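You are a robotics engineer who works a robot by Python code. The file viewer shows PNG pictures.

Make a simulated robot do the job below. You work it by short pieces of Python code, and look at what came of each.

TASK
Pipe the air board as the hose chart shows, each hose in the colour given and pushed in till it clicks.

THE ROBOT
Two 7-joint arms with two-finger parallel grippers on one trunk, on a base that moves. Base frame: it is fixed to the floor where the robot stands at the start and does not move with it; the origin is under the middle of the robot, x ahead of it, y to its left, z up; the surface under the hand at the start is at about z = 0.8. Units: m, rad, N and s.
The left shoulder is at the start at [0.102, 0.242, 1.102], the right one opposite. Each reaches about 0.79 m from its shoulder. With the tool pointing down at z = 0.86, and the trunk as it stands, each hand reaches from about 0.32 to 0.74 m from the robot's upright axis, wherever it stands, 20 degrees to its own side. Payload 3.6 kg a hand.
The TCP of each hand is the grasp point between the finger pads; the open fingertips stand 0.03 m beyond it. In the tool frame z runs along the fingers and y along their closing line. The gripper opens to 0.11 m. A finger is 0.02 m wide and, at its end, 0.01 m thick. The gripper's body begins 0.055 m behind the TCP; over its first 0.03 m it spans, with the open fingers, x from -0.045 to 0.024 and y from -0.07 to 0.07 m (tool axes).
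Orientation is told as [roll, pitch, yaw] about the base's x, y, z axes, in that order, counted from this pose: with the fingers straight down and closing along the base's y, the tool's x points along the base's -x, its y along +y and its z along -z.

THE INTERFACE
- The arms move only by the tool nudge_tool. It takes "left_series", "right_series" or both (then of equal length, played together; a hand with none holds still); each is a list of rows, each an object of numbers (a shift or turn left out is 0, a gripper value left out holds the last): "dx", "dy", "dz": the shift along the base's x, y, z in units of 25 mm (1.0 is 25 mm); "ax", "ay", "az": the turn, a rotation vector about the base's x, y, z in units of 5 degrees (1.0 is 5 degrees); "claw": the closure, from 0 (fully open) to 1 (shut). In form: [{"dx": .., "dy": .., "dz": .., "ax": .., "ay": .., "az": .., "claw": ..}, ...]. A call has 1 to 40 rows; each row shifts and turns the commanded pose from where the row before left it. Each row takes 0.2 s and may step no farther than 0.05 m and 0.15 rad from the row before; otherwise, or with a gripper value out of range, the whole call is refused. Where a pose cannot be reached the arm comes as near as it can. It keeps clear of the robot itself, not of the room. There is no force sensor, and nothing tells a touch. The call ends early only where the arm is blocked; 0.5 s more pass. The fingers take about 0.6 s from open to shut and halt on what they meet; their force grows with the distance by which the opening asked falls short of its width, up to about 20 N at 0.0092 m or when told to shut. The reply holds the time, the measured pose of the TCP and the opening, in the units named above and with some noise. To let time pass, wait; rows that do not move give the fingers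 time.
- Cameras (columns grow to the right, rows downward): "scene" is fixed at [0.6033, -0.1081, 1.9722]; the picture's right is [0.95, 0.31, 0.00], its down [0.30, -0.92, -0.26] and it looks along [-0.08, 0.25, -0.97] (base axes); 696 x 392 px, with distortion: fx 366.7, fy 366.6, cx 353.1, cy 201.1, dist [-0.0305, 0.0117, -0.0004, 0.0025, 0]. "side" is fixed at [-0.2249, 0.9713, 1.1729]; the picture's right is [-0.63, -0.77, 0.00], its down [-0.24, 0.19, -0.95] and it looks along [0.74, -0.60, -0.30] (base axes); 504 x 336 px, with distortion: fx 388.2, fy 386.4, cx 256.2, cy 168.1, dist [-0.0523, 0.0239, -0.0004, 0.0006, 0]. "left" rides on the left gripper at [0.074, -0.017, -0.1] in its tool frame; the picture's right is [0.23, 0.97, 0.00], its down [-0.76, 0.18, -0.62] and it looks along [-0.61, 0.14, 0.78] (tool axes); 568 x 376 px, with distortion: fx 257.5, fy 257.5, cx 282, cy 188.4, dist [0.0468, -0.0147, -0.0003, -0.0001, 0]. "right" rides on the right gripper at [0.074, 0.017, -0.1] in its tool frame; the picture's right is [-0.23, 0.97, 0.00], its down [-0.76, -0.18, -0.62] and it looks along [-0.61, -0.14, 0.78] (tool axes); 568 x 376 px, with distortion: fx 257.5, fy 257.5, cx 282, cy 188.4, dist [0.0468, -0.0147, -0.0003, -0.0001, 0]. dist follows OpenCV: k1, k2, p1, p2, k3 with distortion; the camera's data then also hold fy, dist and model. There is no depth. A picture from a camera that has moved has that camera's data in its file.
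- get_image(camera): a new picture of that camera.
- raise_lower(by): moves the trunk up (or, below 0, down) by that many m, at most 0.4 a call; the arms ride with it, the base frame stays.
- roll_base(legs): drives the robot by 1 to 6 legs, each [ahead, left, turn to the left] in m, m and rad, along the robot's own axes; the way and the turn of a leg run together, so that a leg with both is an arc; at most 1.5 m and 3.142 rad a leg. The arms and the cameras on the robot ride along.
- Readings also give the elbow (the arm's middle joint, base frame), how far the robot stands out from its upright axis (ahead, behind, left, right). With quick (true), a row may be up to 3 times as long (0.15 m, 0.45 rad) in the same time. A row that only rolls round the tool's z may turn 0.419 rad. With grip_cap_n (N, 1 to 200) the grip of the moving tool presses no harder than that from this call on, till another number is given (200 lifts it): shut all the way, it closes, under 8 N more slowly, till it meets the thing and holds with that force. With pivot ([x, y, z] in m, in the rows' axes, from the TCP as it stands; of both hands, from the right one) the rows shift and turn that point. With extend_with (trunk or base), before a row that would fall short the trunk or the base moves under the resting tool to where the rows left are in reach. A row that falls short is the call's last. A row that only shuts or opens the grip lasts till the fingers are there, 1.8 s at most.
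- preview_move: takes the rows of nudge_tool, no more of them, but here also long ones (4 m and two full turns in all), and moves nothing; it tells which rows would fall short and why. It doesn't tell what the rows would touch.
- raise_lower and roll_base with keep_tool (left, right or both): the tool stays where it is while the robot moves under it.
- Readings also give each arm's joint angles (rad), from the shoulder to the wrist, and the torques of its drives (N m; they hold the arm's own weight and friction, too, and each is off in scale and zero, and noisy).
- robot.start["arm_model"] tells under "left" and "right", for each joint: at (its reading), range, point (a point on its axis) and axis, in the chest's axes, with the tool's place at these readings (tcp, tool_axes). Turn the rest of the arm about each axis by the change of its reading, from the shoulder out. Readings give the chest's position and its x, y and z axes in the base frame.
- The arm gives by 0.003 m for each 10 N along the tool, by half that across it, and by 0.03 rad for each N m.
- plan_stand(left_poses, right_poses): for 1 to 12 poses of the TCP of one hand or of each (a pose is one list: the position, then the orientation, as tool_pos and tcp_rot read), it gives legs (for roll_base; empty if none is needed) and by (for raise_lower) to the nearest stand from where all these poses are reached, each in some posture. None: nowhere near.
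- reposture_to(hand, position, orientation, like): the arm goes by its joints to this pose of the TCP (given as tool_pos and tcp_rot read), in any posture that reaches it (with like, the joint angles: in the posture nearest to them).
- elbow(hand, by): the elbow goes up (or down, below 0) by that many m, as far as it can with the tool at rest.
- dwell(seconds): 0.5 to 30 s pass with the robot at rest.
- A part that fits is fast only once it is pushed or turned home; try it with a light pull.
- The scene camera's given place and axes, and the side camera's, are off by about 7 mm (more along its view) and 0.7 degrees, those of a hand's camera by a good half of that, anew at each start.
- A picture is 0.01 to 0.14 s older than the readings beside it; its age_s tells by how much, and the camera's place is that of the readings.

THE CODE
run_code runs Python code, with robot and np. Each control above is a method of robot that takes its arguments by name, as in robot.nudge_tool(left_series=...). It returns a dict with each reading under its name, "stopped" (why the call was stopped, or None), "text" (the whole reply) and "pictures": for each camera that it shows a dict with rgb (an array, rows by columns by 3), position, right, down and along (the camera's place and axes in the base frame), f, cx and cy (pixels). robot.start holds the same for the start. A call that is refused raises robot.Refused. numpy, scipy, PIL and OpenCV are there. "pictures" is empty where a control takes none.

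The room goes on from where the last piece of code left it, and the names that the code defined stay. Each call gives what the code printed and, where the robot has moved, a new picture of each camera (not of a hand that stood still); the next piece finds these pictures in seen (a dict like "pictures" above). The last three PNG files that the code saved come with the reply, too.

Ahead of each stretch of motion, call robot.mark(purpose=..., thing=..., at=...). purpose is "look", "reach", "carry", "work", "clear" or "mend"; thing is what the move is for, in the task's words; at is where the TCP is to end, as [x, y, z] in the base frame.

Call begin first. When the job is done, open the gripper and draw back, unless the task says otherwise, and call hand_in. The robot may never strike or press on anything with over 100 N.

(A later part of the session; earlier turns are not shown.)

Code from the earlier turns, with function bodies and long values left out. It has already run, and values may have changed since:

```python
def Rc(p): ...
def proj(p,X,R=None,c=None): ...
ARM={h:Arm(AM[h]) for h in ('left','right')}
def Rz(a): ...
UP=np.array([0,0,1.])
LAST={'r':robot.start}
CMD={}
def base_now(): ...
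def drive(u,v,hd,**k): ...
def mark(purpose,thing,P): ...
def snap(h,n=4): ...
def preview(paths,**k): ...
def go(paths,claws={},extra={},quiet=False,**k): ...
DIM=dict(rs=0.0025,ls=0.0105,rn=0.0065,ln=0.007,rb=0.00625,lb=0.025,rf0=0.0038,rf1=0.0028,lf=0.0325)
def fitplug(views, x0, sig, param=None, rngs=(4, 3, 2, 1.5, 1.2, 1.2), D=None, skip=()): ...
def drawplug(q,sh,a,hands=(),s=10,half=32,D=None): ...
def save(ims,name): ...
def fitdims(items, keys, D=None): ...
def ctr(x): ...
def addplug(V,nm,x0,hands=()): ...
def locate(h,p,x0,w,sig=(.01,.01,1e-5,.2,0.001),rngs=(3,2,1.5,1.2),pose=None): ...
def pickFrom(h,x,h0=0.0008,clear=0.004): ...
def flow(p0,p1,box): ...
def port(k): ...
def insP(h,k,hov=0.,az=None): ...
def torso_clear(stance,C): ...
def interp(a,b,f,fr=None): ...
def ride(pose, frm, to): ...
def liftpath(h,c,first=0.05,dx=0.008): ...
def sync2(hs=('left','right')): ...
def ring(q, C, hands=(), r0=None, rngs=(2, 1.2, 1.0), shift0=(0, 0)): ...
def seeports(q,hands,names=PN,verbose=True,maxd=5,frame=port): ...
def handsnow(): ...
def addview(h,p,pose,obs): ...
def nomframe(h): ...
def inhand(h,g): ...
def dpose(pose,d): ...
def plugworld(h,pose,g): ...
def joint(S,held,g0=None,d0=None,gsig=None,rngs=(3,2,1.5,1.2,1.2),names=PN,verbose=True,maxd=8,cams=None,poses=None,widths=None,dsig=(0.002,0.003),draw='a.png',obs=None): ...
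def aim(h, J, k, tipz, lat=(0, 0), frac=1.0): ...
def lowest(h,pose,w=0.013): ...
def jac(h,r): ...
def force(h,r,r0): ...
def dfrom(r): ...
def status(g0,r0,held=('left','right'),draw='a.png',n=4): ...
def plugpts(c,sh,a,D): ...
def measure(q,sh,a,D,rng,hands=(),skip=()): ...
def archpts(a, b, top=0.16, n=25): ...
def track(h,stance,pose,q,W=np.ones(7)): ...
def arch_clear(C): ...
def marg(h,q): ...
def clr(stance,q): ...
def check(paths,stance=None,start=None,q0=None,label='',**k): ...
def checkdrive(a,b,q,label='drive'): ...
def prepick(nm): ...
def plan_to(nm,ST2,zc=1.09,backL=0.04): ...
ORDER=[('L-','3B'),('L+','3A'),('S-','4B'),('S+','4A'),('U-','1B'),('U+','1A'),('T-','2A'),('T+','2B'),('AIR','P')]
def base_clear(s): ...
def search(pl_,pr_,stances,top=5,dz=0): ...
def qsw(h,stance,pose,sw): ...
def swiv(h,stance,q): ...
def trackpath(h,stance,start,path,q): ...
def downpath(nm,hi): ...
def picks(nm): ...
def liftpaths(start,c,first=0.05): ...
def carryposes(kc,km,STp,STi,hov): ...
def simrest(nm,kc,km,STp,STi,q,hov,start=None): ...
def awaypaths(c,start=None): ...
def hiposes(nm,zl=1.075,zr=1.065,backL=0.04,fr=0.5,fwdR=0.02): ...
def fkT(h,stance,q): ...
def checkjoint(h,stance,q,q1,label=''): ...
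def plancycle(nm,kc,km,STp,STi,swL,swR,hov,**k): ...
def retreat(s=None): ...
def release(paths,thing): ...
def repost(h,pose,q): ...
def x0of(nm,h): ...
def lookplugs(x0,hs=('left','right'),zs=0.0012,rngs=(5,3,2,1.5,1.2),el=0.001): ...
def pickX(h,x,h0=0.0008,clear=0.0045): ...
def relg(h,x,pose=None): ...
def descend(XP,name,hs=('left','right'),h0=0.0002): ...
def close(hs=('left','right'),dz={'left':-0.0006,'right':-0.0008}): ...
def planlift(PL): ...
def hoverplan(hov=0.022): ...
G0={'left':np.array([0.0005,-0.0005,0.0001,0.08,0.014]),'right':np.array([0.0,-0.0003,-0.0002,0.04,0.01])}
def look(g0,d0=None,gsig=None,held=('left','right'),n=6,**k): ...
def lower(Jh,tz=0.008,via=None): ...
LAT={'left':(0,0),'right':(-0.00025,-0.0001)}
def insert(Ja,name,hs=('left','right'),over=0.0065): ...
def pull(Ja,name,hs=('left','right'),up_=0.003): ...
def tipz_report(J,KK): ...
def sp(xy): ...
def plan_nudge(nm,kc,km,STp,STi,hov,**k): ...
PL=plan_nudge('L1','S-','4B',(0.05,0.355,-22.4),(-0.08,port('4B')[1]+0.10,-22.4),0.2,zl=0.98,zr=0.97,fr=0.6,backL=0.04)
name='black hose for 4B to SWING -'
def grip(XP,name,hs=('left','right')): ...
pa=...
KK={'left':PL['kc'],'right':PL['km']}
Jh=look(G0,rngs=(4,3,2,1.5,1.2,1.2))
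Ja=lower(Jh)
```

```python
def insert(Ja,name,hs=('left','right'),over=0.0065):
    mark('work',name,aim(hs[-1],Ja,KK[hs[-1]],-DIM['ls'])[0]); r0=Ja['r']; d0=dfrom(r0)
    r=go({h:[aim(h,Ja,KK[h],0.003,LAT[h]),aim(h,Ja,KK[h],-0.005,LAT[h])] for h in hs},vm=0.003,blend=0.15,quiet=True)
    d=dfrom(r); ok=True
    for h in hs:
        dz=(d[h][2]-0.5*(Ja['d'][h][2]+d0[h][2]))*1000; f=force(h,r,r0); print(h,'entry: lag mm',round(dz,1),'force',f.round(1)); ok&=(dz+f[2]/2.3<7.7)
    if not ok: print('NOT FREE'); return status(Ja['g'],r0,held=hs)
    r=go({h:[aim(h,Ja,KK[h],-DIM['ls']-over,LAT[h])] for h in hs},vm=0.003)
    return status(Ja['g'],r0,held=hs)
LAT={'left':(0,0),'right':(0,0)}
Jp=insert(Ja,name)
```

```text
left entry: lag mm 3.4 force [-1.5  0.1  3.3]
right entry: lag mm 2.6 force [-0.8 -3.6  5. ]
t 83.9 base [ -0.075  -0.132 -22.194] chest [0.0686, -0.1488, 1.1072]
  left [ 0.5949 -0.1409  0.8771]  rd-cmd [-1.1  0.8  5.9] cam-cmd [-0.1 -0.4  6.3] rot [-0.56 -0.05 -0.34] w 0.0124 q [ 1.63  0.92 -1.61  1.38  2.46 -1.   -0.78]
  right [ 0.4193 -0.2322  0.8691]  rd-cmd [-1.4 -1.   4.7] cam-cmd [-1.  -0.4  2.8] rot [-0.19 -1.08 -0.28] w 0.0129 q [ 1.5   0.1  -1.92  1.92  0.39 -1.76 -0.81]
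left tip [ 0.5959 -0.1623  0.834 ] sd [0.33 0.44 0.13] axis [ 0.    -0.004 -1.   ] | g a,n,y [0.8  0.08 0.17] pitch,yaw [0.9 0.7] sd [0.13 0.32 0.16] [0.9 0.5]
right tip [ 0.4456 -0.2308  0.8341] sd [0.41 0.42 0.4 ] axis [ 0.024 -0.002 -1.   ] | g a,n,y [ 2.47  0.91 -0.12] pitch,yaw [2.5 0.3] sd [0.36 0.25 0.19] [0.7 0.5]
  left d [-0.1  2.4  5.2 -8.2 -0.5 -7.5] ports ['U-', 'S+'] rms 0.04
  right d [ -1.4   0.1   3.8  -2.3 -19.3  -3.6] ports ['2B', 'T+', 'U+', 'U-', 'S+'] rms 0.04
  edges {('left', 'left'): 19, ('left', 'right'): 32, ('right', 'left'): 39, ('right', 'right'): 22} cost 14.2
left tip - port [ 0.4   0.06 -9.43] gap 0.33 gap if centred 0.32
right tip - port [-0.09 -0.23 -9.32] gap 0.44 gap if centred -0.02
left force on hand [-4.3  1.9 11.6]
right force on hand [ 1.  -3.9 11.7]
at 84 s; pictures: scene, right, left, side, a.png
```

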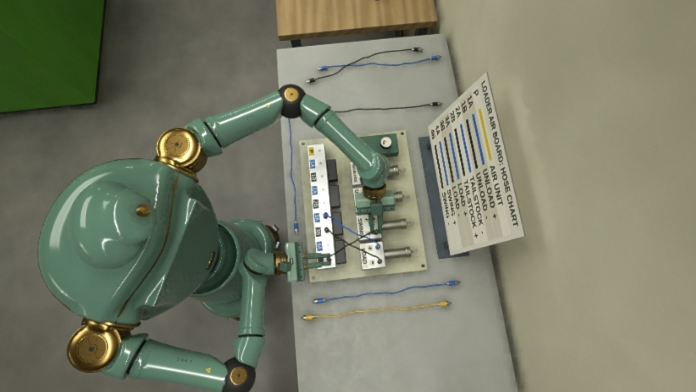

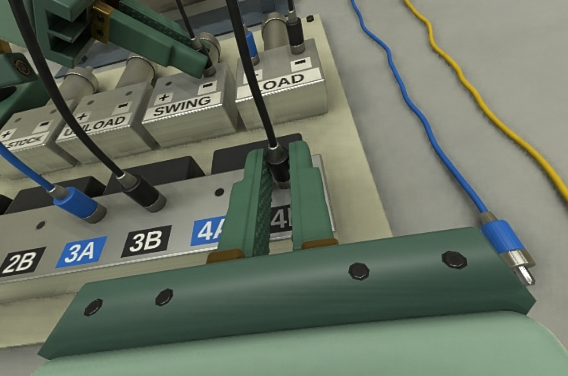

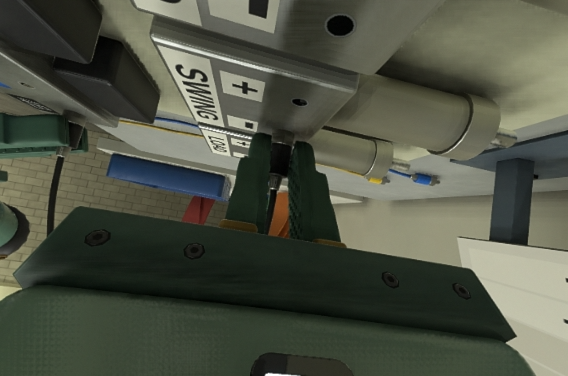

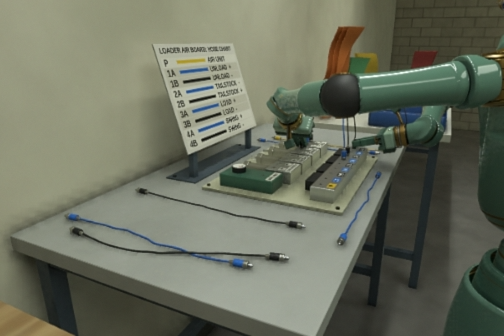

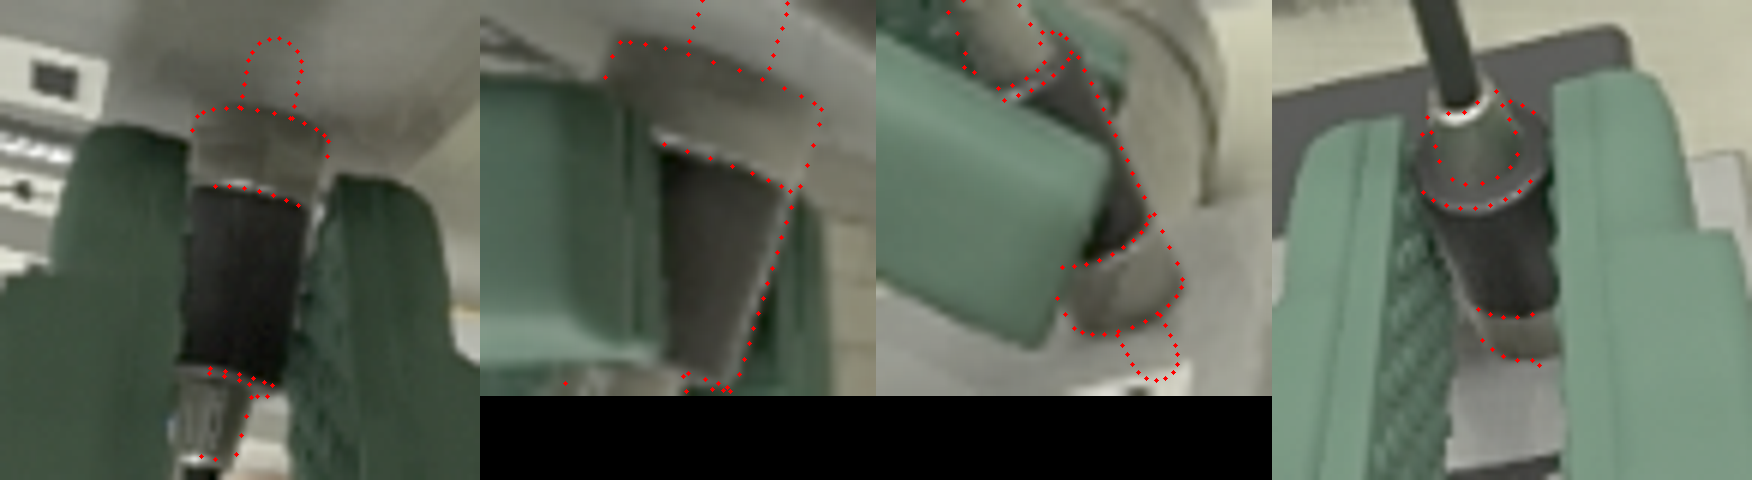

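```python
Jq=pull(Ja,name)
DONE=ORDER[:3]
for STp,sl,sr in [((0.08,-0.25,-28),132,-90),((0.08,-0.29,-26),132,-90),((0.08,-0.31,-22.4),132,-90)]:
    print('==',STp); PL=plancycle('R1','S+','4A',STp,(-0.08,port('4A')[1]+0.10,STp[2]),sl,sr,0.21,zl=1.085)
```

```text
t 84.8 base [ -0.075  -0.132 -22.194] chest [0.0704, -0.1489, 1.1045]
  left [ 0.5952 -0.1415  0.8776]  rd-cmd [-0.8  0.2 -3.1] cam-cmd [ 0.5 -1.5 -1.3] rot [ 0.4   0.32 -0.41] w 0.0124 q [ 1.65  0.92 -1.62  1.39  2.45 -1.01 -0.74]
  right [ 0.4206 -0.2325  0.8708]  rd-cmd [-0.1 -1.3 -3.1] cam-cmd [-0.6 -0.5 -5. ] rot [ 0.05  0.47 -0.1 ] w 0.0129 q [ 1.51  0.1  -1.9   1.93  0.43 -1.76 -0.83]
left tip [ 0.5959 -0.1622  0.8341] sd [0.32 0.4  0.12] axis [-0.009  0.018 -1.   ] | g a,n,y [0.77 0.29 0.13] pitch,yaw [1.2 0.7] sd [0.12 0.28 0.16] [0.8 0.5]
right tip [ 0.4455 -0.2311  0.8345] sd [0.34 0.34 0.17] axis [-0.01   0.004 -1.   ] | g a,n,y [2.51 0.86 0.01] pitch,yaw [2.9 0. ] sd [0.24 0.18 0.16] [0.6 0.5]
  left d [ 0.4  1.5 -3.9  7.2  8.6 -8.3] ports ['4A', 'U-', 'S+'] rms 0.08
  right d [-0.4 -0.3 -4.5  0.2  9.7  1.8] ports ['2B', 'T+', 'U+', 'U-', 'S+'] rms 0.04
  edges {('left', 'left'): 19, ('left', 'right'): 34, ('right', 'left'): 41, ('right', 'right'): 26} cost 15.2
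left tip - port [ 0.44  0.13 -9.36] gap 0.41 gap if centred 0.44
right tip - port [-0.19 -0.51 -8.95] gap 0.82 gap if centred 0.54
left force on hand [-5.5  0.1 -5.6]
right force on hand [ 2.3  0.1 -7.4]
== (0.08, -0.25, -28)
retreat 5 rows; arms,chart,archL,archR,torso,mL,mR [0.154 0.126 0.    0.005 0.005 0.192 0.281] at [0 0 0 0 4 4 4] end [0.2   0.14  0.098 0.05  0.005 0.192 0.281]
joint left  [0.184 0.14  0.022 0.05  0.005 0.192 0.281] at [14  0  8  0  0  0  0] tcp [[0.616, -0.042, 1.001], [0.6, -0.089, 1.0], [0.588, -0.127, 1.014], [0.588, -0.146, 1.047], [0.59, -0.153, 1.085]]
joint right  [0.066 0.225 0.062 0.04  0.005 0.322 0.281] at [12  0  0  3  0  0  0] tcp [[0.359, -0.231, 0.934], [0.372, -0.232, 0.952], [0.366, -0.225, 0.986], [0.329, -0.208, 1.029], [0.283, -0.193, 1.065]]
drive [0.071 0.106 0.062 0.103 0.015 0.322 0.421]
down 9 rows; arms,chart,archL,archR,torso,mL,mR [0.054 0.019 0.025 0.028 0.018 0.199 0.327] at [5 8 8 8 0 8 8] end [0.074 0.019 0.025 0.028 0.119 0.199 0.327]
[130, -90] {'left': array([ 1.9985,  0.4418, -2.3669,  1.5062,  1.1891, -1.1588, -0.8346]), 'right': array([ 1.5388, -0.0741, -1.609 ,  1.6097,  2.3408, -2.0816, -1.2158])}
lift 18 rows; arms,chart,archL,archR,torso,mL,mR [0.065 0.024 0.032 0.028 0.042 0.085 0.322] at [ 1  0  0  0 14 17  0] end [0.132 0.034 0.13  0.087 0.048 0.085 0.393]
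drive [0.132 0.034 0.076 0.041 0.048 0.085 0.393]
ins 7 rows; arms,chart,archL,archR,torso,mL,mR [0.132 0.121 0.034 0.021 0.049 0.108 0.398] at [6 6 5 2 0 0 0] end [0.132 0.121 0.036 0.028 0.079 0.192 0.41 ]
ins sw [105, -94] [ 1.95  1.06 -2.08  1.49  2.67 -0.81 -0.97] [ 1.44  0.01 -1.82  1.81  0.4  -1.62 -1.01]
== (0.08, -0.29, -26)
retreat 5 rows; arms,chart,archL,archR,torso,mL,mR [0.154 0.126 0.    0.005 0.005 0.192 0.281] at [0 0 0 0 4 4 4] end [0.2   0.14  0.098 0.05  0.005 0.192 0.281]
joint left  [0.189 0.14  0.028 0.05  0.005 0.192 0.281] at [14  0  8  0  0  0  0] tcp [[0.616, -0.042, 1.001], [0.599, -0.086, 1.002], [0.587, -0.121, 1.016], [0.585, -0.135, 1.048], [0.586, -0.136, 1.085]]
joint right  [0.065 0.228 0.066 0.039 0.005 0.282 0.281] at [12  0  0  3  0  0  0] tcp [[0.359, -0.231, 0.934], [0.373, -0.225, 0.954], [0.366, -0.21, 0.989], [0.328, -0.186, 1.031], [0.278, -0.166, 1.065]]
drive [0.071 0.106 0.066 0.099 0.006 0.282 0.328]
down 9 rows; arms,chart,archL,archR,torso,mL,mR [0.054 0.019 0.025 0.028 0.01  0.171 0.254] at [5 8 8 8 0 8 7] end [0.072 0.019 0.025 0.028 0.111 0.171 0.254]
[130, -90] {'left': array([ 2.0232,  0.491 , -2.395 ,  1.5691,  1.1319, -1.1258, -0.8371]), 'right': array([ 1.5331, -0.1473, -1.6157,  1.5679,  2.3289, -2.0524, -1.1676])}
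lift 18 rows; arms,chart,archL,archR,torso,mL,mR [0.065 0.024 0.033 0.028 0.039 0.038 0.249] at [ 1  0  0  0 13 17  0] end [0.132 0.035 0.12  0.117 0.048 0.038 0.435]
drive [0.132 0.035 0.076 0.044 0.048 0.038 0.435]
ins 7 rows; arms,chart,archL,archR,torso,mL,mR [0.132 0.121 0.034 0.021 0.049 0.061 0.44 ] at [6 6 5 2 0 0 0] end [0.132 0.121 0.036 0.028 0.078 0.155 0.442]
ins sw [106, -95] [ 1.95  0.99 -2.09  1.45  2.71 -0.81 -0.99] [ 1.46  0.04 -1.84  1.85  0.42 -1.66 -0.96]
== (0.08, -0.31, -22.4)
retreat 5 rows; arms,chart,archL,archR,torso,mL,mR [0.154 0.126 0.    0.005 0.005 0.192 0.281] at [0 0 0 0 4 4 4] end [0.2   0.14  0.098 0.05  0.005 0.192 0.281]
joint left  [0.183 0.14  0.02  0.05  0.005 0.192 0.281] at [14  0  8  0  0  0  0] tcp [[0.616, -0.042, 1.001], [0.601, -0.09, 1.002], [0.588, -0.13, 1.017], [0.585, -0.151, 1.049], [0.584, -0.158, 1.085]]
joint right  [0.062 0.23  0.057 0.039 0.003 0.309 0.281] at [12  0  0  3 14  0  0] tcp [[0.359, -0.231, 0.934], [0.373, -0.226, 0.954], [0.366, -0.21, 0.99], [0.326, -0.187, 1.032], [0.275, -0.168, 1.065]]
drive [0.071 0.106 0.057 0.1   0.003 0.309 0.327]
down 9 rows; arms,chart,archL,archR,torso,mL,mR [0.054 0.019 0.02  0.028 0.007 0.192 0.272] at [5 8 8 8 0 8 7] end [0.069 0.019 0.02  0.028 0.109 0.192 0.272]
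[130, -90] {'left': array([ 2.0075,  0.4506, -2.3736,  1.5387,  1.1232, -1.0958, -0.8836]), 'right': array([ 1.5325, -0.1292, -1.6157,  1.5928,  2.3163, -2.0208, -1.1185])}
lift 19 rows; arms,chart,archL,archR,torso,mL,mR [0.064 0.024 0.029 0.029 0.038 0.006 0.268] at [ 0  0  0  0 14 18  0] end [0.132 0.034 0.12  0.133 0.047 0.006 0.452]
drive [0.132 0.034 0.075 0.045 0.047 0.006 0.452]
ins 7 rows; arms,chart,archL,archR,torso,mL,mR [0.132 0.121 0.034 0.021 0.048 0.029 0.444] at [6 6 5 2 0 0 1] end [0.132 0.121 0.036 0.028 0.078 0.144 0.503]
ins sw [107, -97] [ 1.9   0.88 -2.04  1.38  2.72 -0.84 -0.98] [ 1.49  0.1  -1.87  1.91  0.45 -1.73 -0.89]
at 85 s; pictures: scene, side, b.png
```

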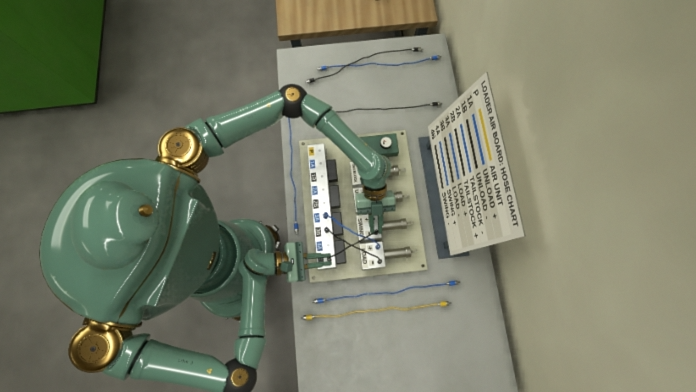

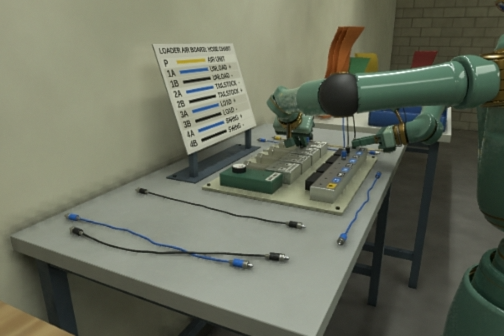

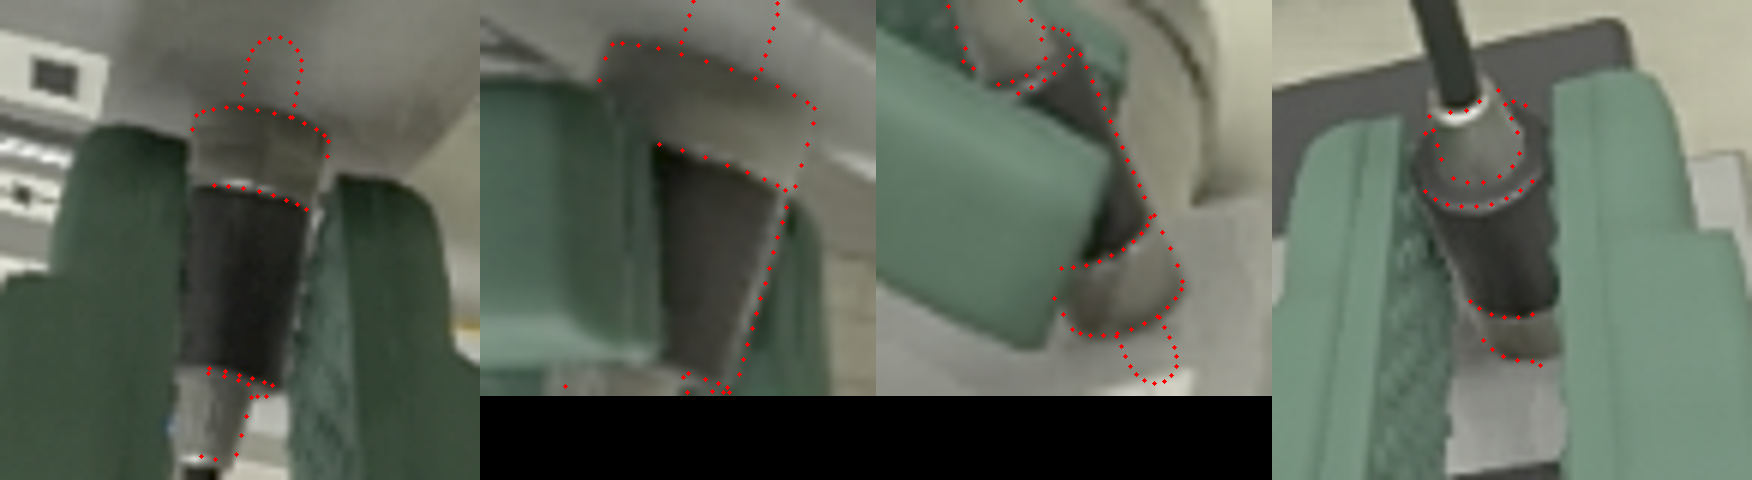

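```python
PL=plancycle('R1','S+','4A',(0.08,-0.255,-28),(-0.08,port('4A')[1]+0.10,-28),130,-92,0.205,zl=1.085,fwdR=0.035)
pv=preview(retreat()); assert 'every row is in reach' in pv['text']
r=release(retreat(),name)
def seated(h,ks,S=None,draw='a.png'):
    S=S or {c:snap(c,6) for c in ARM}; J=joint(S,[],d0=dfrom(LAST['r']),verbose=False,draw=None); q=J['Q'][h]; hd=[(J['pose'][c],LAST['r'][c+'_grip_width']) for c in ARM]; ims=[]
    print('ports seen',list(J['OB'][h]))
    for k in ks:
        Y=(port(k)-q['position'])@Rc(q); uv=proj(q,port(k)+UP*0.012)[0]
        if Y[2]<0.04 or not(10<uv[0]<558 and 10<uv[1]<300): continue
        x,sd,c=fitplug([(q,hd)],[0,0,0],[0.0001,0.0001,0.003],param=lambda x:(port(k)+x,-UP),rngs=(2,1.5,1.2),skip=('s','t','f','fh'))
        print(k,'gap mm',round(x[2]*1000,2),'+-',round(sd[2]*1000,2),c); ims.append(drawplug(q,port(k),-UP,hd,s=6,half=25))
    if ims and draw: save(ims,draw)
    return S,J
_=seated('right',['4B','3B','3A','S-','L+','L-'])
```

```text
retreat 5 rows; arms,chart,archL,archR,torso,mL,mR [0.154 0.126 0.    0.005 0.005 0.192 0.281] at [0 0 0 0 4 4 4] end [0.2   0.14  0.098 0.05  0.005 0.192 0.281]
joint left  [0.185 0.14  0.023 0.05  0.005 0.192 0.281] at [14  0  8  0  0  0  0] tcp [[0.616, -0.042, 1.001], [0.6, -0.088, 1.001], [0.588, -0.125, 1.014], [0.587, -0.143, 1.047], [0.589, -0.148, 1.085]]
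joint right  [0.054 0.225 0.063 0.037 0.005 0.313 0.281] at [13  0  0  3  0  0  0] tcp [[0.359, -0.231, 0.934], [0.375, -0.232, 0.951], [0.373, -0.224, 0.984], [0.341, -0.205, 1.028], [0.298, -0.187, 1.065]]
drive [0.057 0.106 0.063 0.092 0.027 0.313 0.395]
down 9 rows; arms,chart,archL,archR,torso,mL,mR [0.052 0.019 0.025 0.028 0.03  0.192 0.313] at [4 8 8 8 0 8 8] end [0.074 0.019 0.025 0.028 0.117 0.192 0.313]
[130, -90] {'left': array([ 2.0043,  0.4544, -2.3736,  1.5205,  1.1802, -1.1561, -0.8303]), 'right': array([ 1.5378, -0.0885, -1.6101,  1.6004,  2.3399, -2.0796, -1.2119])}
lift 18 rows; arms,chart,archL,archR,torso,mL,mR [0.065 0.024 0.033 0.028 0.041 0.089 0.308] at [ 1  0  0  0 14 17  0] end [0.132 0.033 0.127 0.088 0.048 0.089 0.395]
drive [0.132 0.033 0.073 0.037 0.048 0.089 0.395]
ins 6 rows; arms,chart,archL,archR,torso,mL,mR [0.132 0.121 0.034 0.021 0.05  0.115 0.401] at [5 5 4 2 0 0 0] end [0.132 0.121 0.036 0.028 0.079 0.188 0.409]
ins sw [105, -94] [ 1.95  1.06 -2.09  1.49  2.67 -0.81 -0.97] [ 1.45  0.01 -1.83  1.81  0.4  -1.62 -1.01]
5 rows every row is in reach
t 86.9 base [ -0.075  -0.132 -22.194] chest [0.0673, -0.1494, 1.1099]
  left [ 0.6165 -0.0414  1.0008]  rd-cmd [0.5 0.3 0.1] cam-cmd [1.8 0.9 1.3] rot [-0.13  0.02  0.02] w 0.0326 q [ 1.85  1.09 -1.55  1.32  2.67 -1.43 -0.65]
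  right [ 0.3589 -0.2321  0.9344]  rd-cmd [ 0.2 -0.8  0.5] cam-cmd [-1.  -1.2  0.3] rot [-0.    0.07 -0.01] w 0.0328 q [ 1.45  0.16 -1.75  2.23  0.61 -2.1  -0.84]
ports seen ['1A', '1B', '2A', '2B', 'AIR', 'T+', 'U+', 'S+']
4B gap mm 0.71 +- 0.22 (np.float64(6.794945971972583), 55)
3B gap mm 0.23 +- 0.18 (np.float64(8.398313974648959), 55)
3A gap mm 0.42 +- 0.18 (np.float64(11.338195833321764), 58)
S- gap mm 0.99 +- 0.14 (np.float64(18.97582472631754), 69)
L+ gap mm 0.71 +- 0.15 (np.float64(11.035317631709804), 52)
L- gap mm 0.52 +- 0.15 (np.float64(9.952354602835165), 58)
at 87 s; pictures: scene, right, left, side, a.png
```

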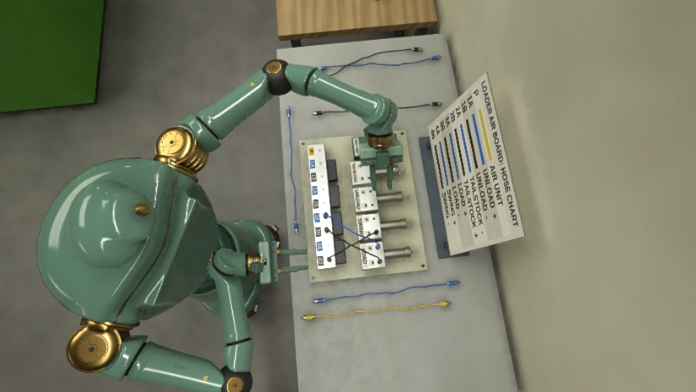

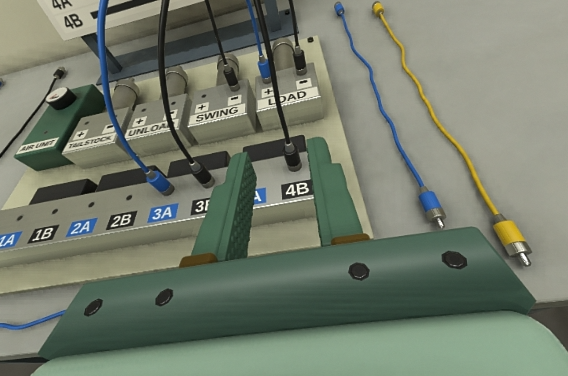

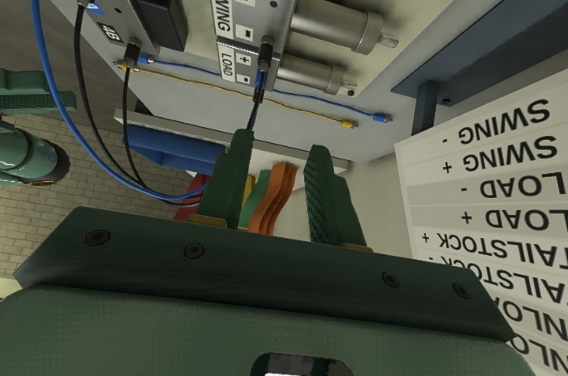

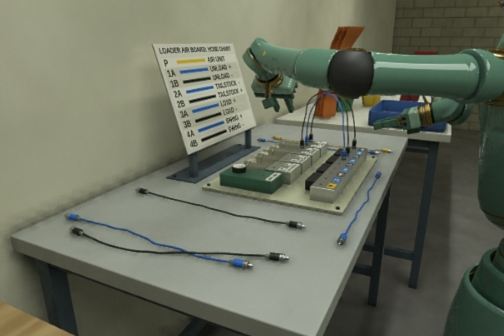

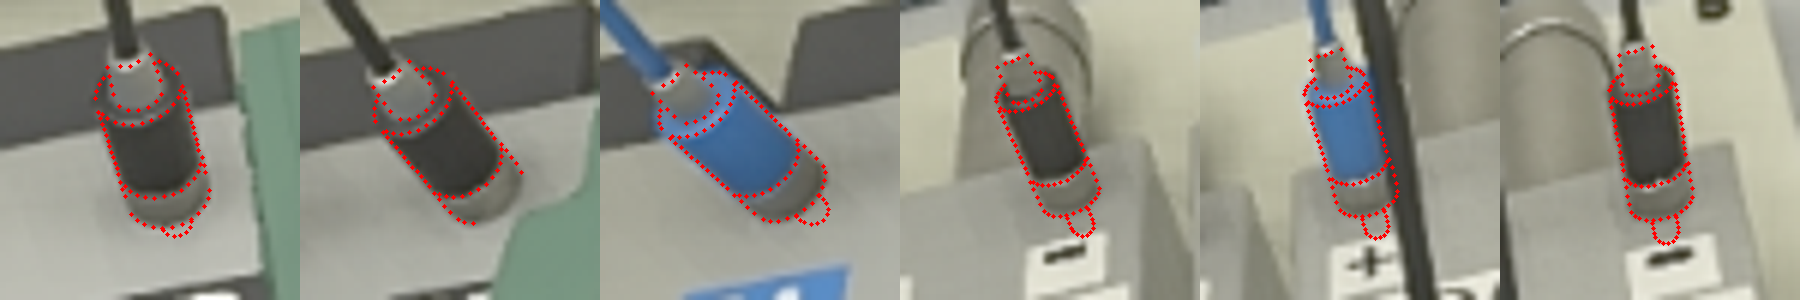

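```python
name='blue hose for 4A to SWING +'
mark('reach',name,PL['pre']['left'][0]); r=repost('left',PL['c']['left'],PL['qhi']['left']); assert not r['stopped']
mark('reach',name,PL['pre']['right'][0]); r=repost('right',PL['c']['right'],PL['qhi']['right']); assert not r['stopped']
r=drive(*PL['STp']); sync2()
PL['dp']=downpath('R1',dict(CMD))
q=check({h:PL['dp'][h]+[picks(PL['nm'])[h]] for h in ARM},label='down'); _=preview({h:PL['dp'][h]+[picks(PL['nm'])[h]] for h in ARM})
```

```text
t 88.6 base [ -0.075  -0.132 -22.194] chest [0.0679, -0.1482, 1.1081]
  left [ 0.5892 -0.146   1.0854]  rd-cmd [-0.   1.8  0.4] cam-cmd [ 0.2 -0.1  0.1] rot [-0.04  0.05 -0.06] w 0.0326 q [ 2.56  0.55 -2.22  1.78  1.79 -1.52 -1.04]
  right [ 0.359  -0.2319  0.9341]  rd-cmd [ 0.3 -0.7  0.2] cam-cmd [-0.8 -1.   0. ] rot [0.01 0.03 0.  ] w 0.0328 q [ 1.46  0.15 -1.76  2.23  0.62 -2.11 -0.83]
t 91.3 base [ -0.075  -0.132 -22.194] chest [0.069, -0.1475, 1.1074]
  left [ 0.5892 -0.1462  1.0851]  rd-cmd [0.  1.7 0.1] cam-cmd [ 0.3 -0.2 -0.2] rot [ 0.02 -0.03 -0.14] w 0.0326 q [ 2.56  0.55 -2.22  1.78  1.79 -1.52 -1.04]
  right [ 0.2972 -0.1854  1.0656]  rd-cmd [-0.4  1.1  0.6] cam-cmd [-0.1  1.1 -1. ] rot [ 0.01  0.3  -0.03] w 0.0328 q [ 2.06 -0.   -1.3   1.98  2.18 -2.07 -0.94]
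t 94.9 base [  0.075  -0.253 -27.751] chest [0.2574, -0.2039, 1.1066]
  left [ 0.7378 -0.3341  1.0852]  rd-cmd [ 0.5  0.4 -0.1] cam-cmd [0. 0. 0.] rot [0. 0. 0.] w 0.0326 q [ 2.56  0.55 -2.22  1.78  1.79 -1.52 -1.04]
  right [ 0.444  -0.3454  1.0647]  rd-cmd [-0.1 -1.4  2.2] cam-cmd [0. 0. 0.] rot [0. 0. 0.] w 0.0328 q [ 2.06 -0.   -1.3   1.98  2.18 -2.07 -0.94]
down 9 rows; arms,chart,archL,archR,torso,mL,mR [0.052 0.019 0.021 0.028 0.034 0.234 0.317] at [4 8 8 8 0 8 8] end [0.073 0.019 0.021 0.028 0.123 0.234 0.317]
9 rows every row is in reach
at 95 s; pictures: scene, right, left, side
```

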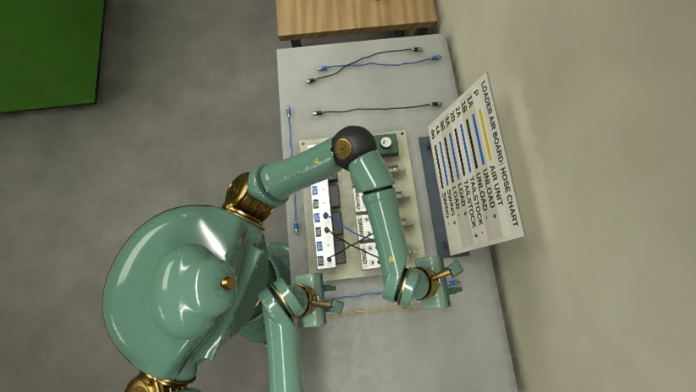

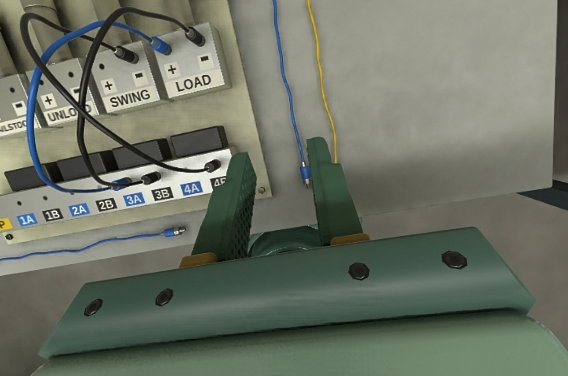

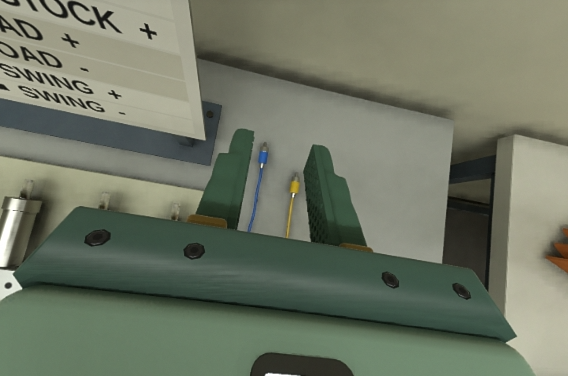

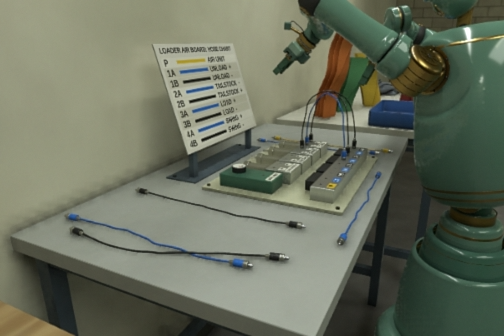

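```python
r=go({h:PL['dp'][h] for h in ARM})
XP=lookplugs({h:x0of('R1',h) for h in ARM})
```

```text
t 96.8 base [  0.075  -0.253 -27.751] chest [0.2594, -0.2035, 1.1048]
  left [ 0.779  -0.3389  0.8872]  rd-cmd [-0.2 -0.9 -1.9] cam-cmd [-0.1 -0.3 -1.1] rot [0.08 0.03 0.11] w 0.0326 q [ 2.05  0.56 -2.17  1.66  1.28 -1.39 -0.89]
  right [ 0.4105 -0.3462  0.8931]  rd-cmd [0.4 0.8 0.7] cam-cmd [1.  1.2 0.9] rot [0.15 0.31 0.2 ] w 0.0328 q [ 1.73 -0.09 -1.59  1.63  2.53 -2.07 -1.19]
left plug [ 0.8309 -0.3368  0.8081] [1.7 0. ] sd [0.28 0.14 0.89 7.79 1.  ] (np.float64(4.932900544853609), 84)
right plug [ 0.388  -0.349   0.8056] [181.1  -0. ] sd [0.52 0.12 0.65 5.79 1.  ] (np.float64(7.78583548680699), 91)
at 97 s; pictures: scene, right, left, side, a.png
```

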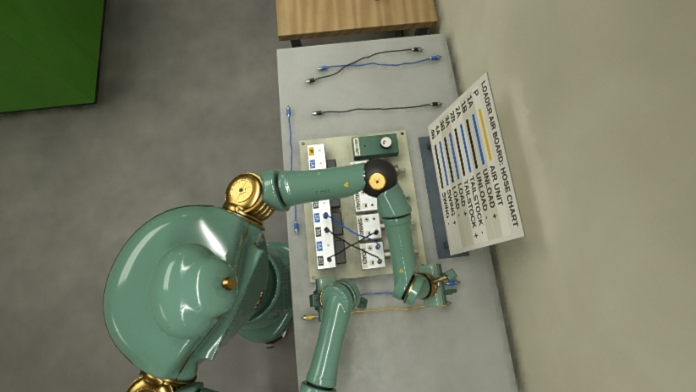

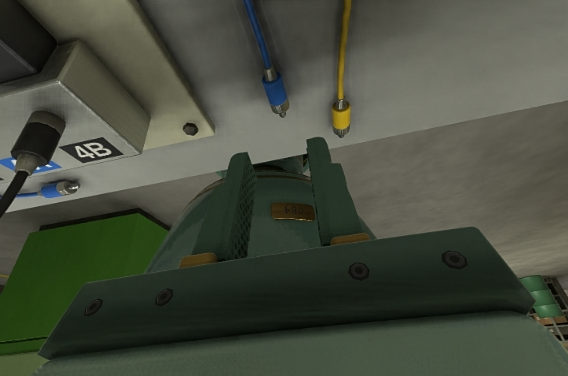

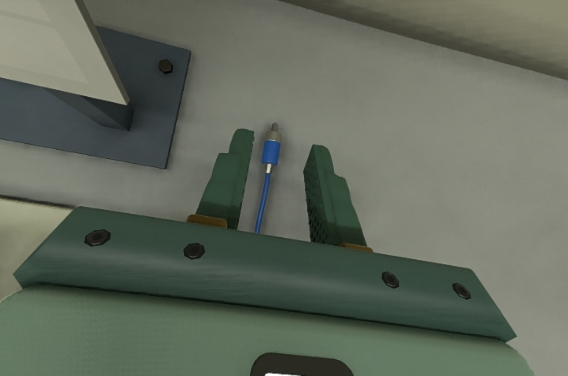

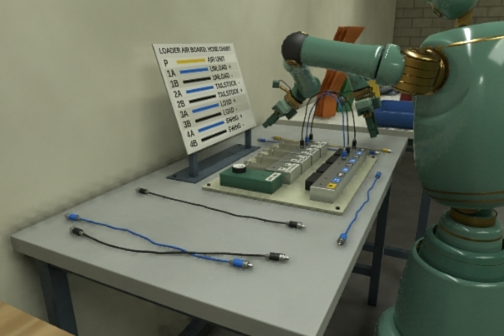

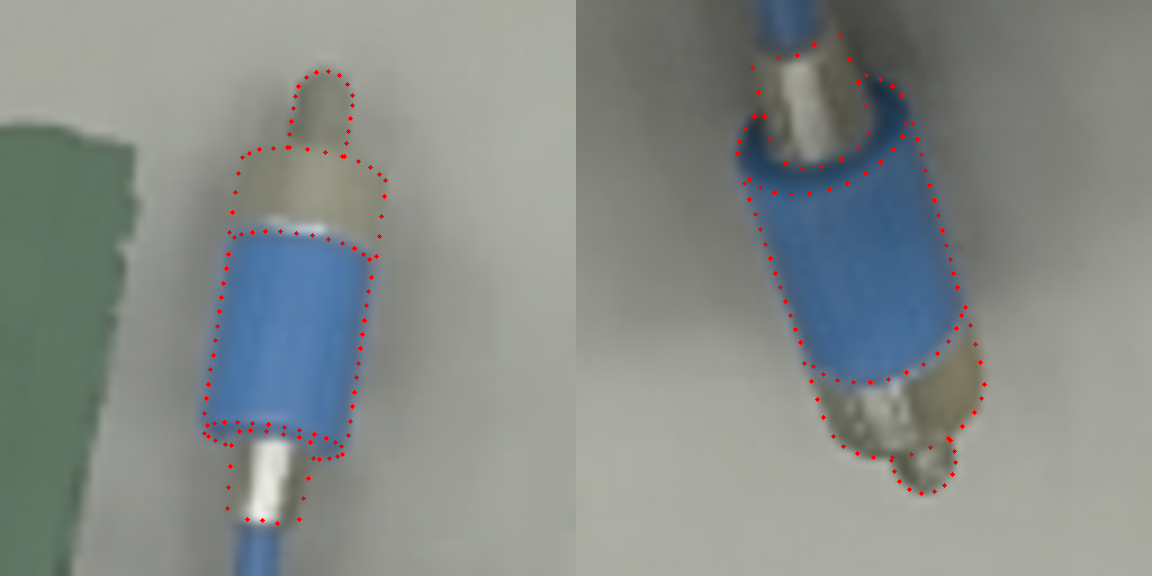

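```python
XP['left'][2]-=0.0007
XP2,ok=grip(XP,name)
PL['STi']=(PL['STi'][0],PL['STi'][1],base_now()[2])
if ok: pa=planlift(PL)
```

```text
t 98.2 base [  0.075  -0.253 -27.751] chest [0.2585, -0.203, 1.1065]
  left [ 0.7978 -0.3397  0.8283]  rd-cmd [-0.3 -2.  -1. ] cam-cmd [ 0.7 -0.1 -0.8] rot [ 0.21  0.16 -0.13] w 0.0326 q [ 1.9   0.51 -2.18  1.48  1.18 -1.29 -0.89]
  right [ 0.4119 -0.3487  0.8319]  rd-cmd [-0.2 -0.3  1.1] cam-cmd [-1.3  0.8  0.2] rot [ 0.07 -0.08 -0.16] w 0.0328 q [ 1.55 -0.09 -1.62  1.58  2.34 -2.07 -1.25]
left plug [ 0.8299 -0.3352  0.8093] [ 1.6 -0. ] sd [0.2  0.17 0.72 8.91 1.  ] (np.float64(8.754718182532745), 84)
  in-hand a,n,y [-0.49  2.73 -1.68] [-0.   0.1]
right plug [ 0.3879 -0.3495  0.8053] [181.2  -0. ] sd [0.66 0.14 0.48 5.86 1.  ] (np.float64(8.813255966842478), 63)
  in-hand a,n,y [0.55 0.53 0.59] [-0.  0.]
t 99.0 base [  0.075  -0.253 -27.751] chest [0.2583, -0.203, 1.1065]
  left [ 0.797  -0.3391  0.8301]  rd-cmd [-1.2 -1.4  1.4] cam-cmd [ 0.  -0.2  0.1] rot [ 0.21  0.2  -0.15] w 0.0125 q [ 1.9   0.51 -2.18  1.49  1.18 -1.29 -0.89]
  right [ 0.4124 -0.3487  0.832 ]  rd-cmd [ 0.3 -0.2  2. ] cam-cmd [-0.9  0.9  1. ] rot [ 0.1  -0.02 -0.16] w 0.013 q [ 1.55 -0.09 -1.62  1.58  2.34 -2.07 -1.25]
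lift 18 rows; arms,chart,archL,archR,torso,mL,mR [0.062 0.027 0.024 0.029 0.043 0.183 0.31 ] at [ 1  0  0  0 14 17  0] end [0.132 0.038 0.126 0.086 0.048 0.183 0.402]
drive [0.132 0.038 0.073 0.037 0.048 0.183 0.402]
ins 6 rows; arms,chart,archL,archR,torso,mL,mR [0.132 0.121 0.034 0.021 0.05  0.209 0.408] at [1 5 4 2 0 0 0] end [0.132 0.121 0.036 0.028 0.079 0.306 0.41 ]
ins sw [99, -95] [ 1.82  1.08 -1.89  1.48  2.56 -0.87 -0.87] [ 1.46  0.01 -1.84  1.82  0.41 -1.62 -0.99]
18 rows every row is in reach
at 99 s; pictures: scene, right, left, side, a.png
```

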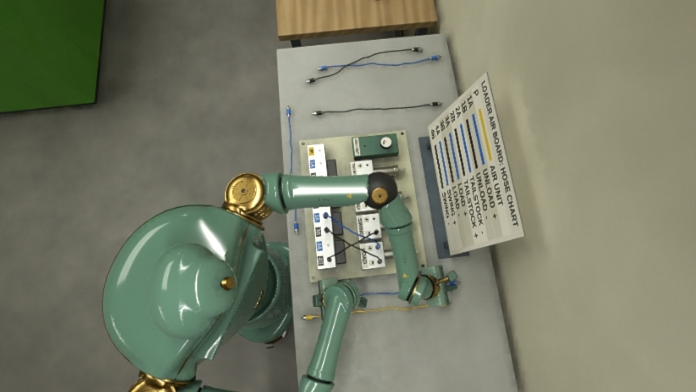

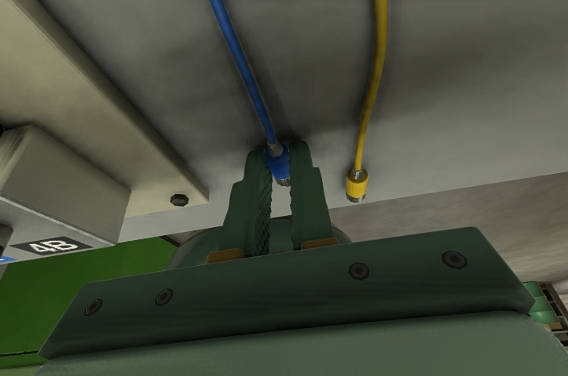

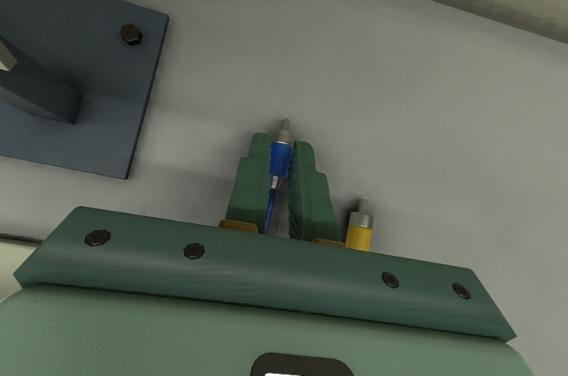

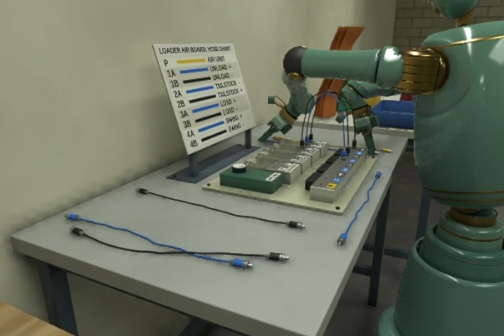

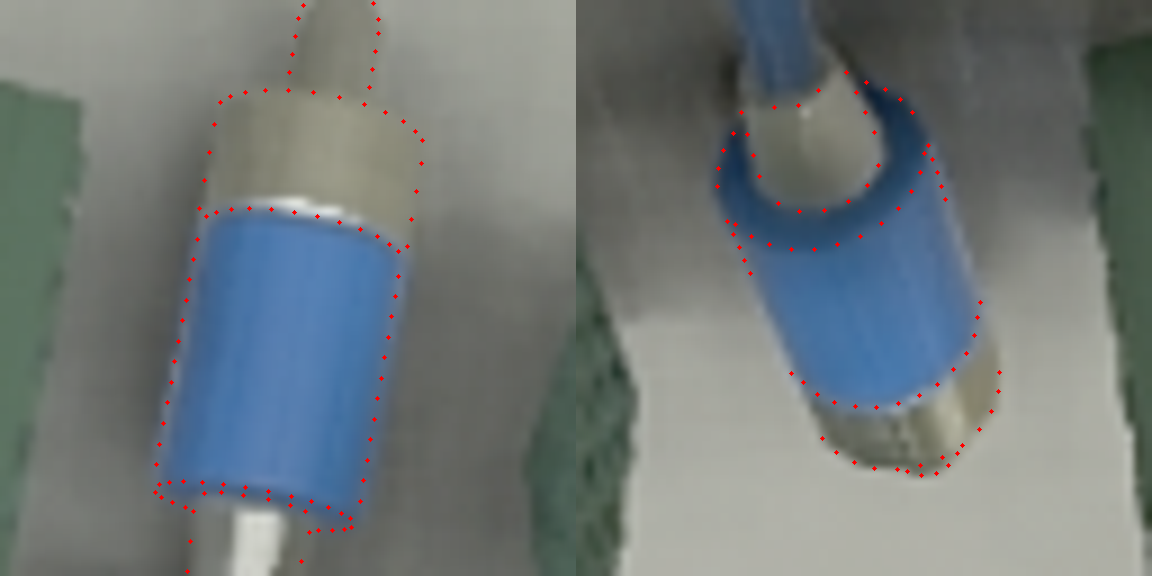

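```python
def carry(PL,pa,name):
    global KK
    KK={'left':PL['kc'],'right':PL['km']}
    mark('carry',name,insP('right',KK['right'])[0])
    r=go(pa)
    assert not r['stopped'] and min(r[h+'_grip_width'] for h in ARM)>0.011
    drive(*PL['STi']); sync2(); hoverplan()
    return look(G0,rngs=(4,3,2,1.5,1.2,1.2))
Jh=carry(PL,pa,name)
```

```text
t 103.0 base [  0.075  -0.253 -27.751] chest [0.2574, -0.2029, 1.1085]
  left [ 0.7488 -0.2622  1.0823]  rd-cmd [-1.2 -0.3  1.6] cam-cmd [0.1 0.5 1.7] rot [ 0.32  0.17 -0.08] w 0.0124 q [ 2.24  1.07 -1.84  1.47  2.66 -1.33 -0.41]
  right [ 0.5725 -0.3524  1.0715]  rd-cmd [-1.8  0.5 -0.6] cam-cmd [-2.1  2.  -1.4] rot [-0.07  0.1  -0.18] w 0.013 q [ 1.76 -0.   -1.43  1.98  0.97 -1.88 -1.13]
t 105.2 base [ -0.084  -0.086 -27.637] chest [0.0437, -0.1149, 1.1085]
  left [ 0.5928 -0.092   1.0808]  rd-cmd [-0.  -0.6 -1.5] cam-cmd [-0.3  1.4  0.1] rot [-0.11 -0.11  0.05] w 0.0124 q [ 2.23  1.08 -1.83  1.46  2.67 -1.33 -0.42]
  right [ 0.4157 -0.1823  1.0719]  rd-cmd [ 0.3 -1.9  1.5] cam-cmd [ 0.7 -2.3  0.7] rot [ 0.05  0.1  -0.1 ] w 0.013 q [ 1.76 -0.   -1.43  1.98  0.97 -1.88 -1.13]
 6 rows; arms,chart,archL,archR,torso,mL,mR [0.132 0.129 0.034 0.02  0.049 0.21  0.399] at [5 5 5 2 0 0 0] end [0.132 0.129 0.034 0.026 0.079 0.314 0.412]
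6 rows every row is in reach
left tip [ 0.5916 -0.1127  1.0386] sd [0.96 0.56 0.85] axis [ 0.005  0.035 -0.999] | g a,n,y [ 1.24 -0.8  -0.04] pitch,yaw [1.9 0.6] sd [0.18 0.54 0.12] [0.5 0.3]
right tip [ 0.4408 -0.1816  1.0371] sd [0.86 0.64 0.97] axis [-0.036 -0.008 -0.999] | g a,n,y [ 0.72 -0.11  0.12] pitch,yaw [1.9 0.4] sd [0.5  0.39 0.13] [0.5 0.5]
  left d [-0.8  1.6  0.3  0.6 -0.3 -0.8] ports [] rms 
  right d [-0.2  1.1 -0.2 -1.   0.9  1.7] ports ['AIR', 'T+', 'T-', 'U+', 'U-'] rms 0.11
  edges {('left', 'left'): 49, ('left', 'right'): 60, ('right', 'left'): 72, ('right', 'right'): 34} cost 25.1
left tip - port [ -3.7    4.67 195.17] gap 204.93 gap if centred 203.27
right tip - port [ -4.78   3.96 193.68] gap 203.43 gap if centred 198.47
at 106 s; pictures: scene, right, left, side, a.png
```

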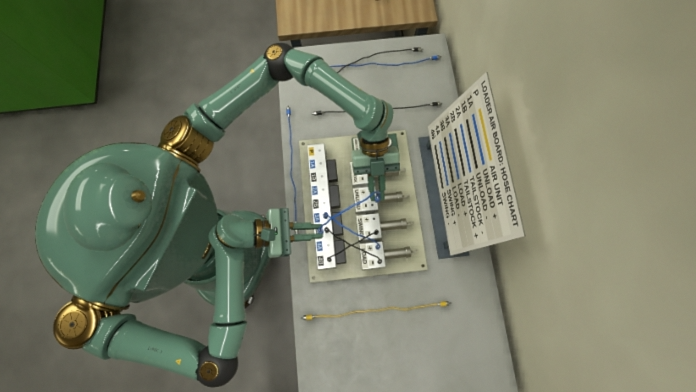

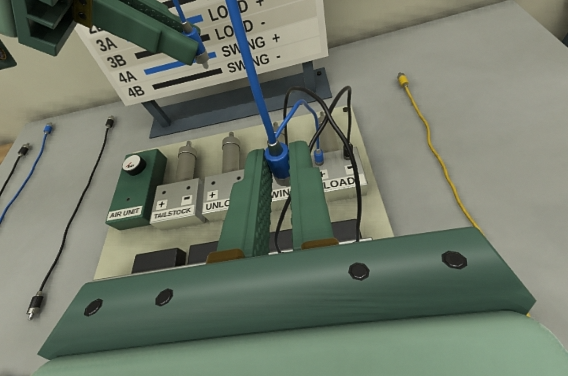

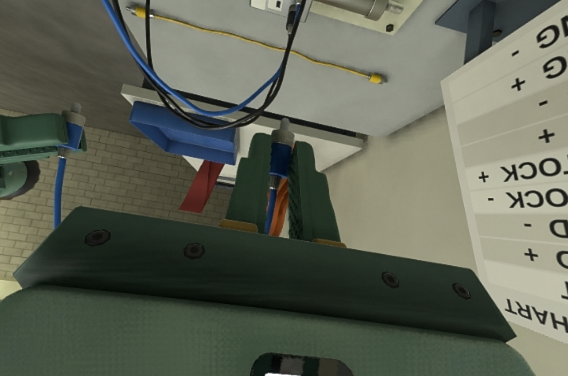

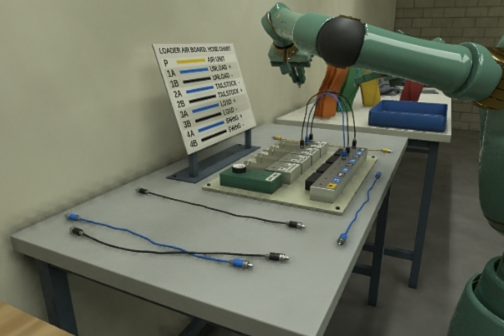

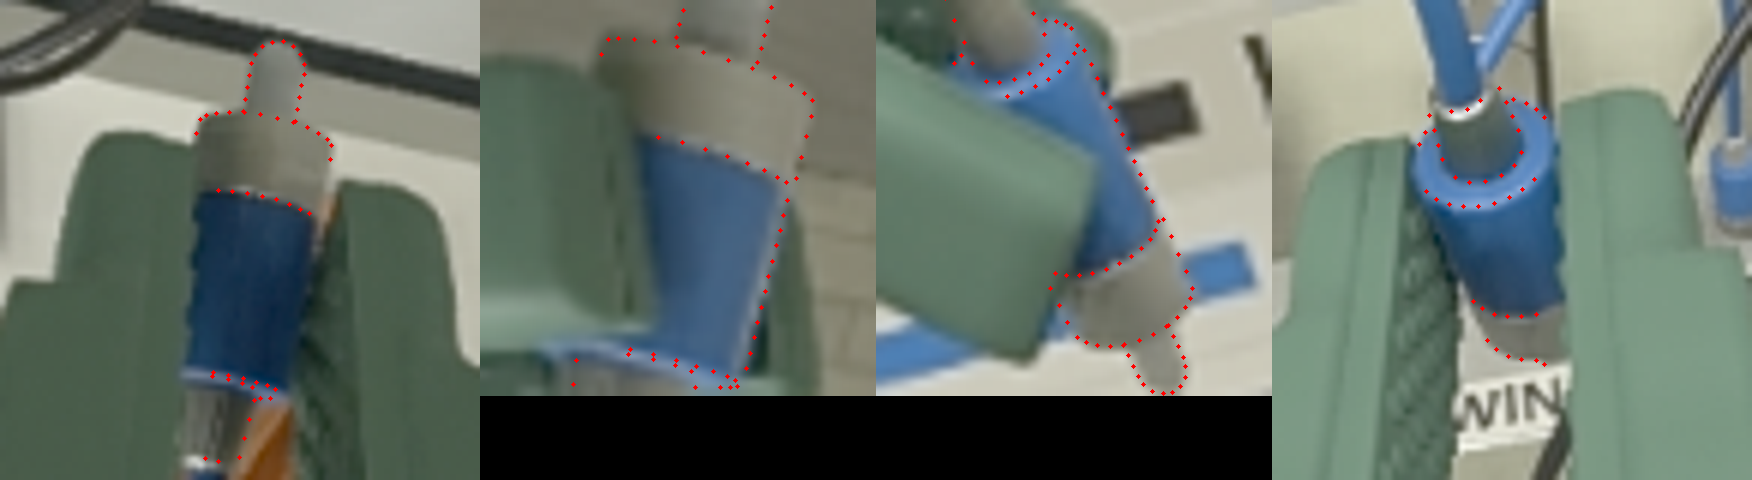

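```python
Ja=lower(Jh)
_=seated('right',['4B','3B','3A','S-','L+','L-'],S=Ja['S'],draw='b.png')
```

```text
t 107.4 base [ -0.083  -0.086 -27.637] chest [0.0425, -0.1161, 1.1084]
  left [ 0.5975 -0.0945  0.8925]  rd-cmd [ 1.3  0.4 -1.1] cam-cmd [ 1.8  0.4 -0.2] rot [ 0.35  0.05 -0.22] w 0.0124 q [ 1.79  1.08 -1.82  1.47  2.57 -0.92 -0.85]
  right [ 0.4191 -0.1846  0.8842]  rd-cmd [-0.3  2.1 -0.7] cam-cmd [-0.2  2.8 -3.3] rot [-0.16  0.03  0.02] w 0.013 q [ 1.48  0.01 -1.83  1.84  0.4  -1.64 -0.97]
left tip [ 0.5967 -0.1167  0.8493] sd [0.18 0.22 0.11] axis [-0.006 -0.005 -1.   ] | g a,n,y [ 1.24 -1.1  -0.05] pitch,yaw [1.4 0.2] sd [0.14 0.4  0.11] [0.5 0.3]
right tip [ 0.4461 -0.1841  0.8485] sd [0.35 0.32 0.32] axis [-0.006 -0.001 -1.   ] | g a,n,y [ 1.37 -0.71  0.05] pitch,yaw [2.3 0.3] sd [0.3  0.24 0.12] [0.5 0.5]
  left d [ 0.9  2.6 -1.7  4.3 -0.3 -5.4] ports ['U-', 'S+'] rms 0.03
  right d [-0.2  2.6 -2.5 -3.5 -0.4  0.2] ports ['1B', '2A', '2B', 'AIR', 'T+', 'T-', 'U+', 'S+'] rms 0.06
  edges {('left', 'left'): 48, ('left', 'right'): 60, ('right', 'left'): 75, ('right', 'right'): 33} cost 18.9
left tip - port [1.38 0.7  5.92] gap 15.69 gap if centred 15.5
right tip - port [0.58 1.41 5.07] gap 14.83 gap if centred 16.03
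ports seen ['1B', '2A', '2B', 'AIR', 'T+', 'T-', 'U+', 'S+']
4B gap mm 0.53 +- 0.18 (np.float64(4.6887354639540195), 31)
3B gap mm -0.21 +- 0.3 (np.float64(6.425731425462654), 32)
3A gap mm 0.4 +- 0.14 (np.float64(12.927146102610772), 58)
S- gap mm 0.72 +- 0.14 (np.float64(7.671130087319814), 28)
L+ gap mm 0.31 +- 0.11 (np.float64(5.984322606147703), 58)
L- gap mm 0.24 +- 0.1 (np.float64(14.85374682727801), 57)
at 107 s; pictures: scene, right, left, side, a.png, b.png
```

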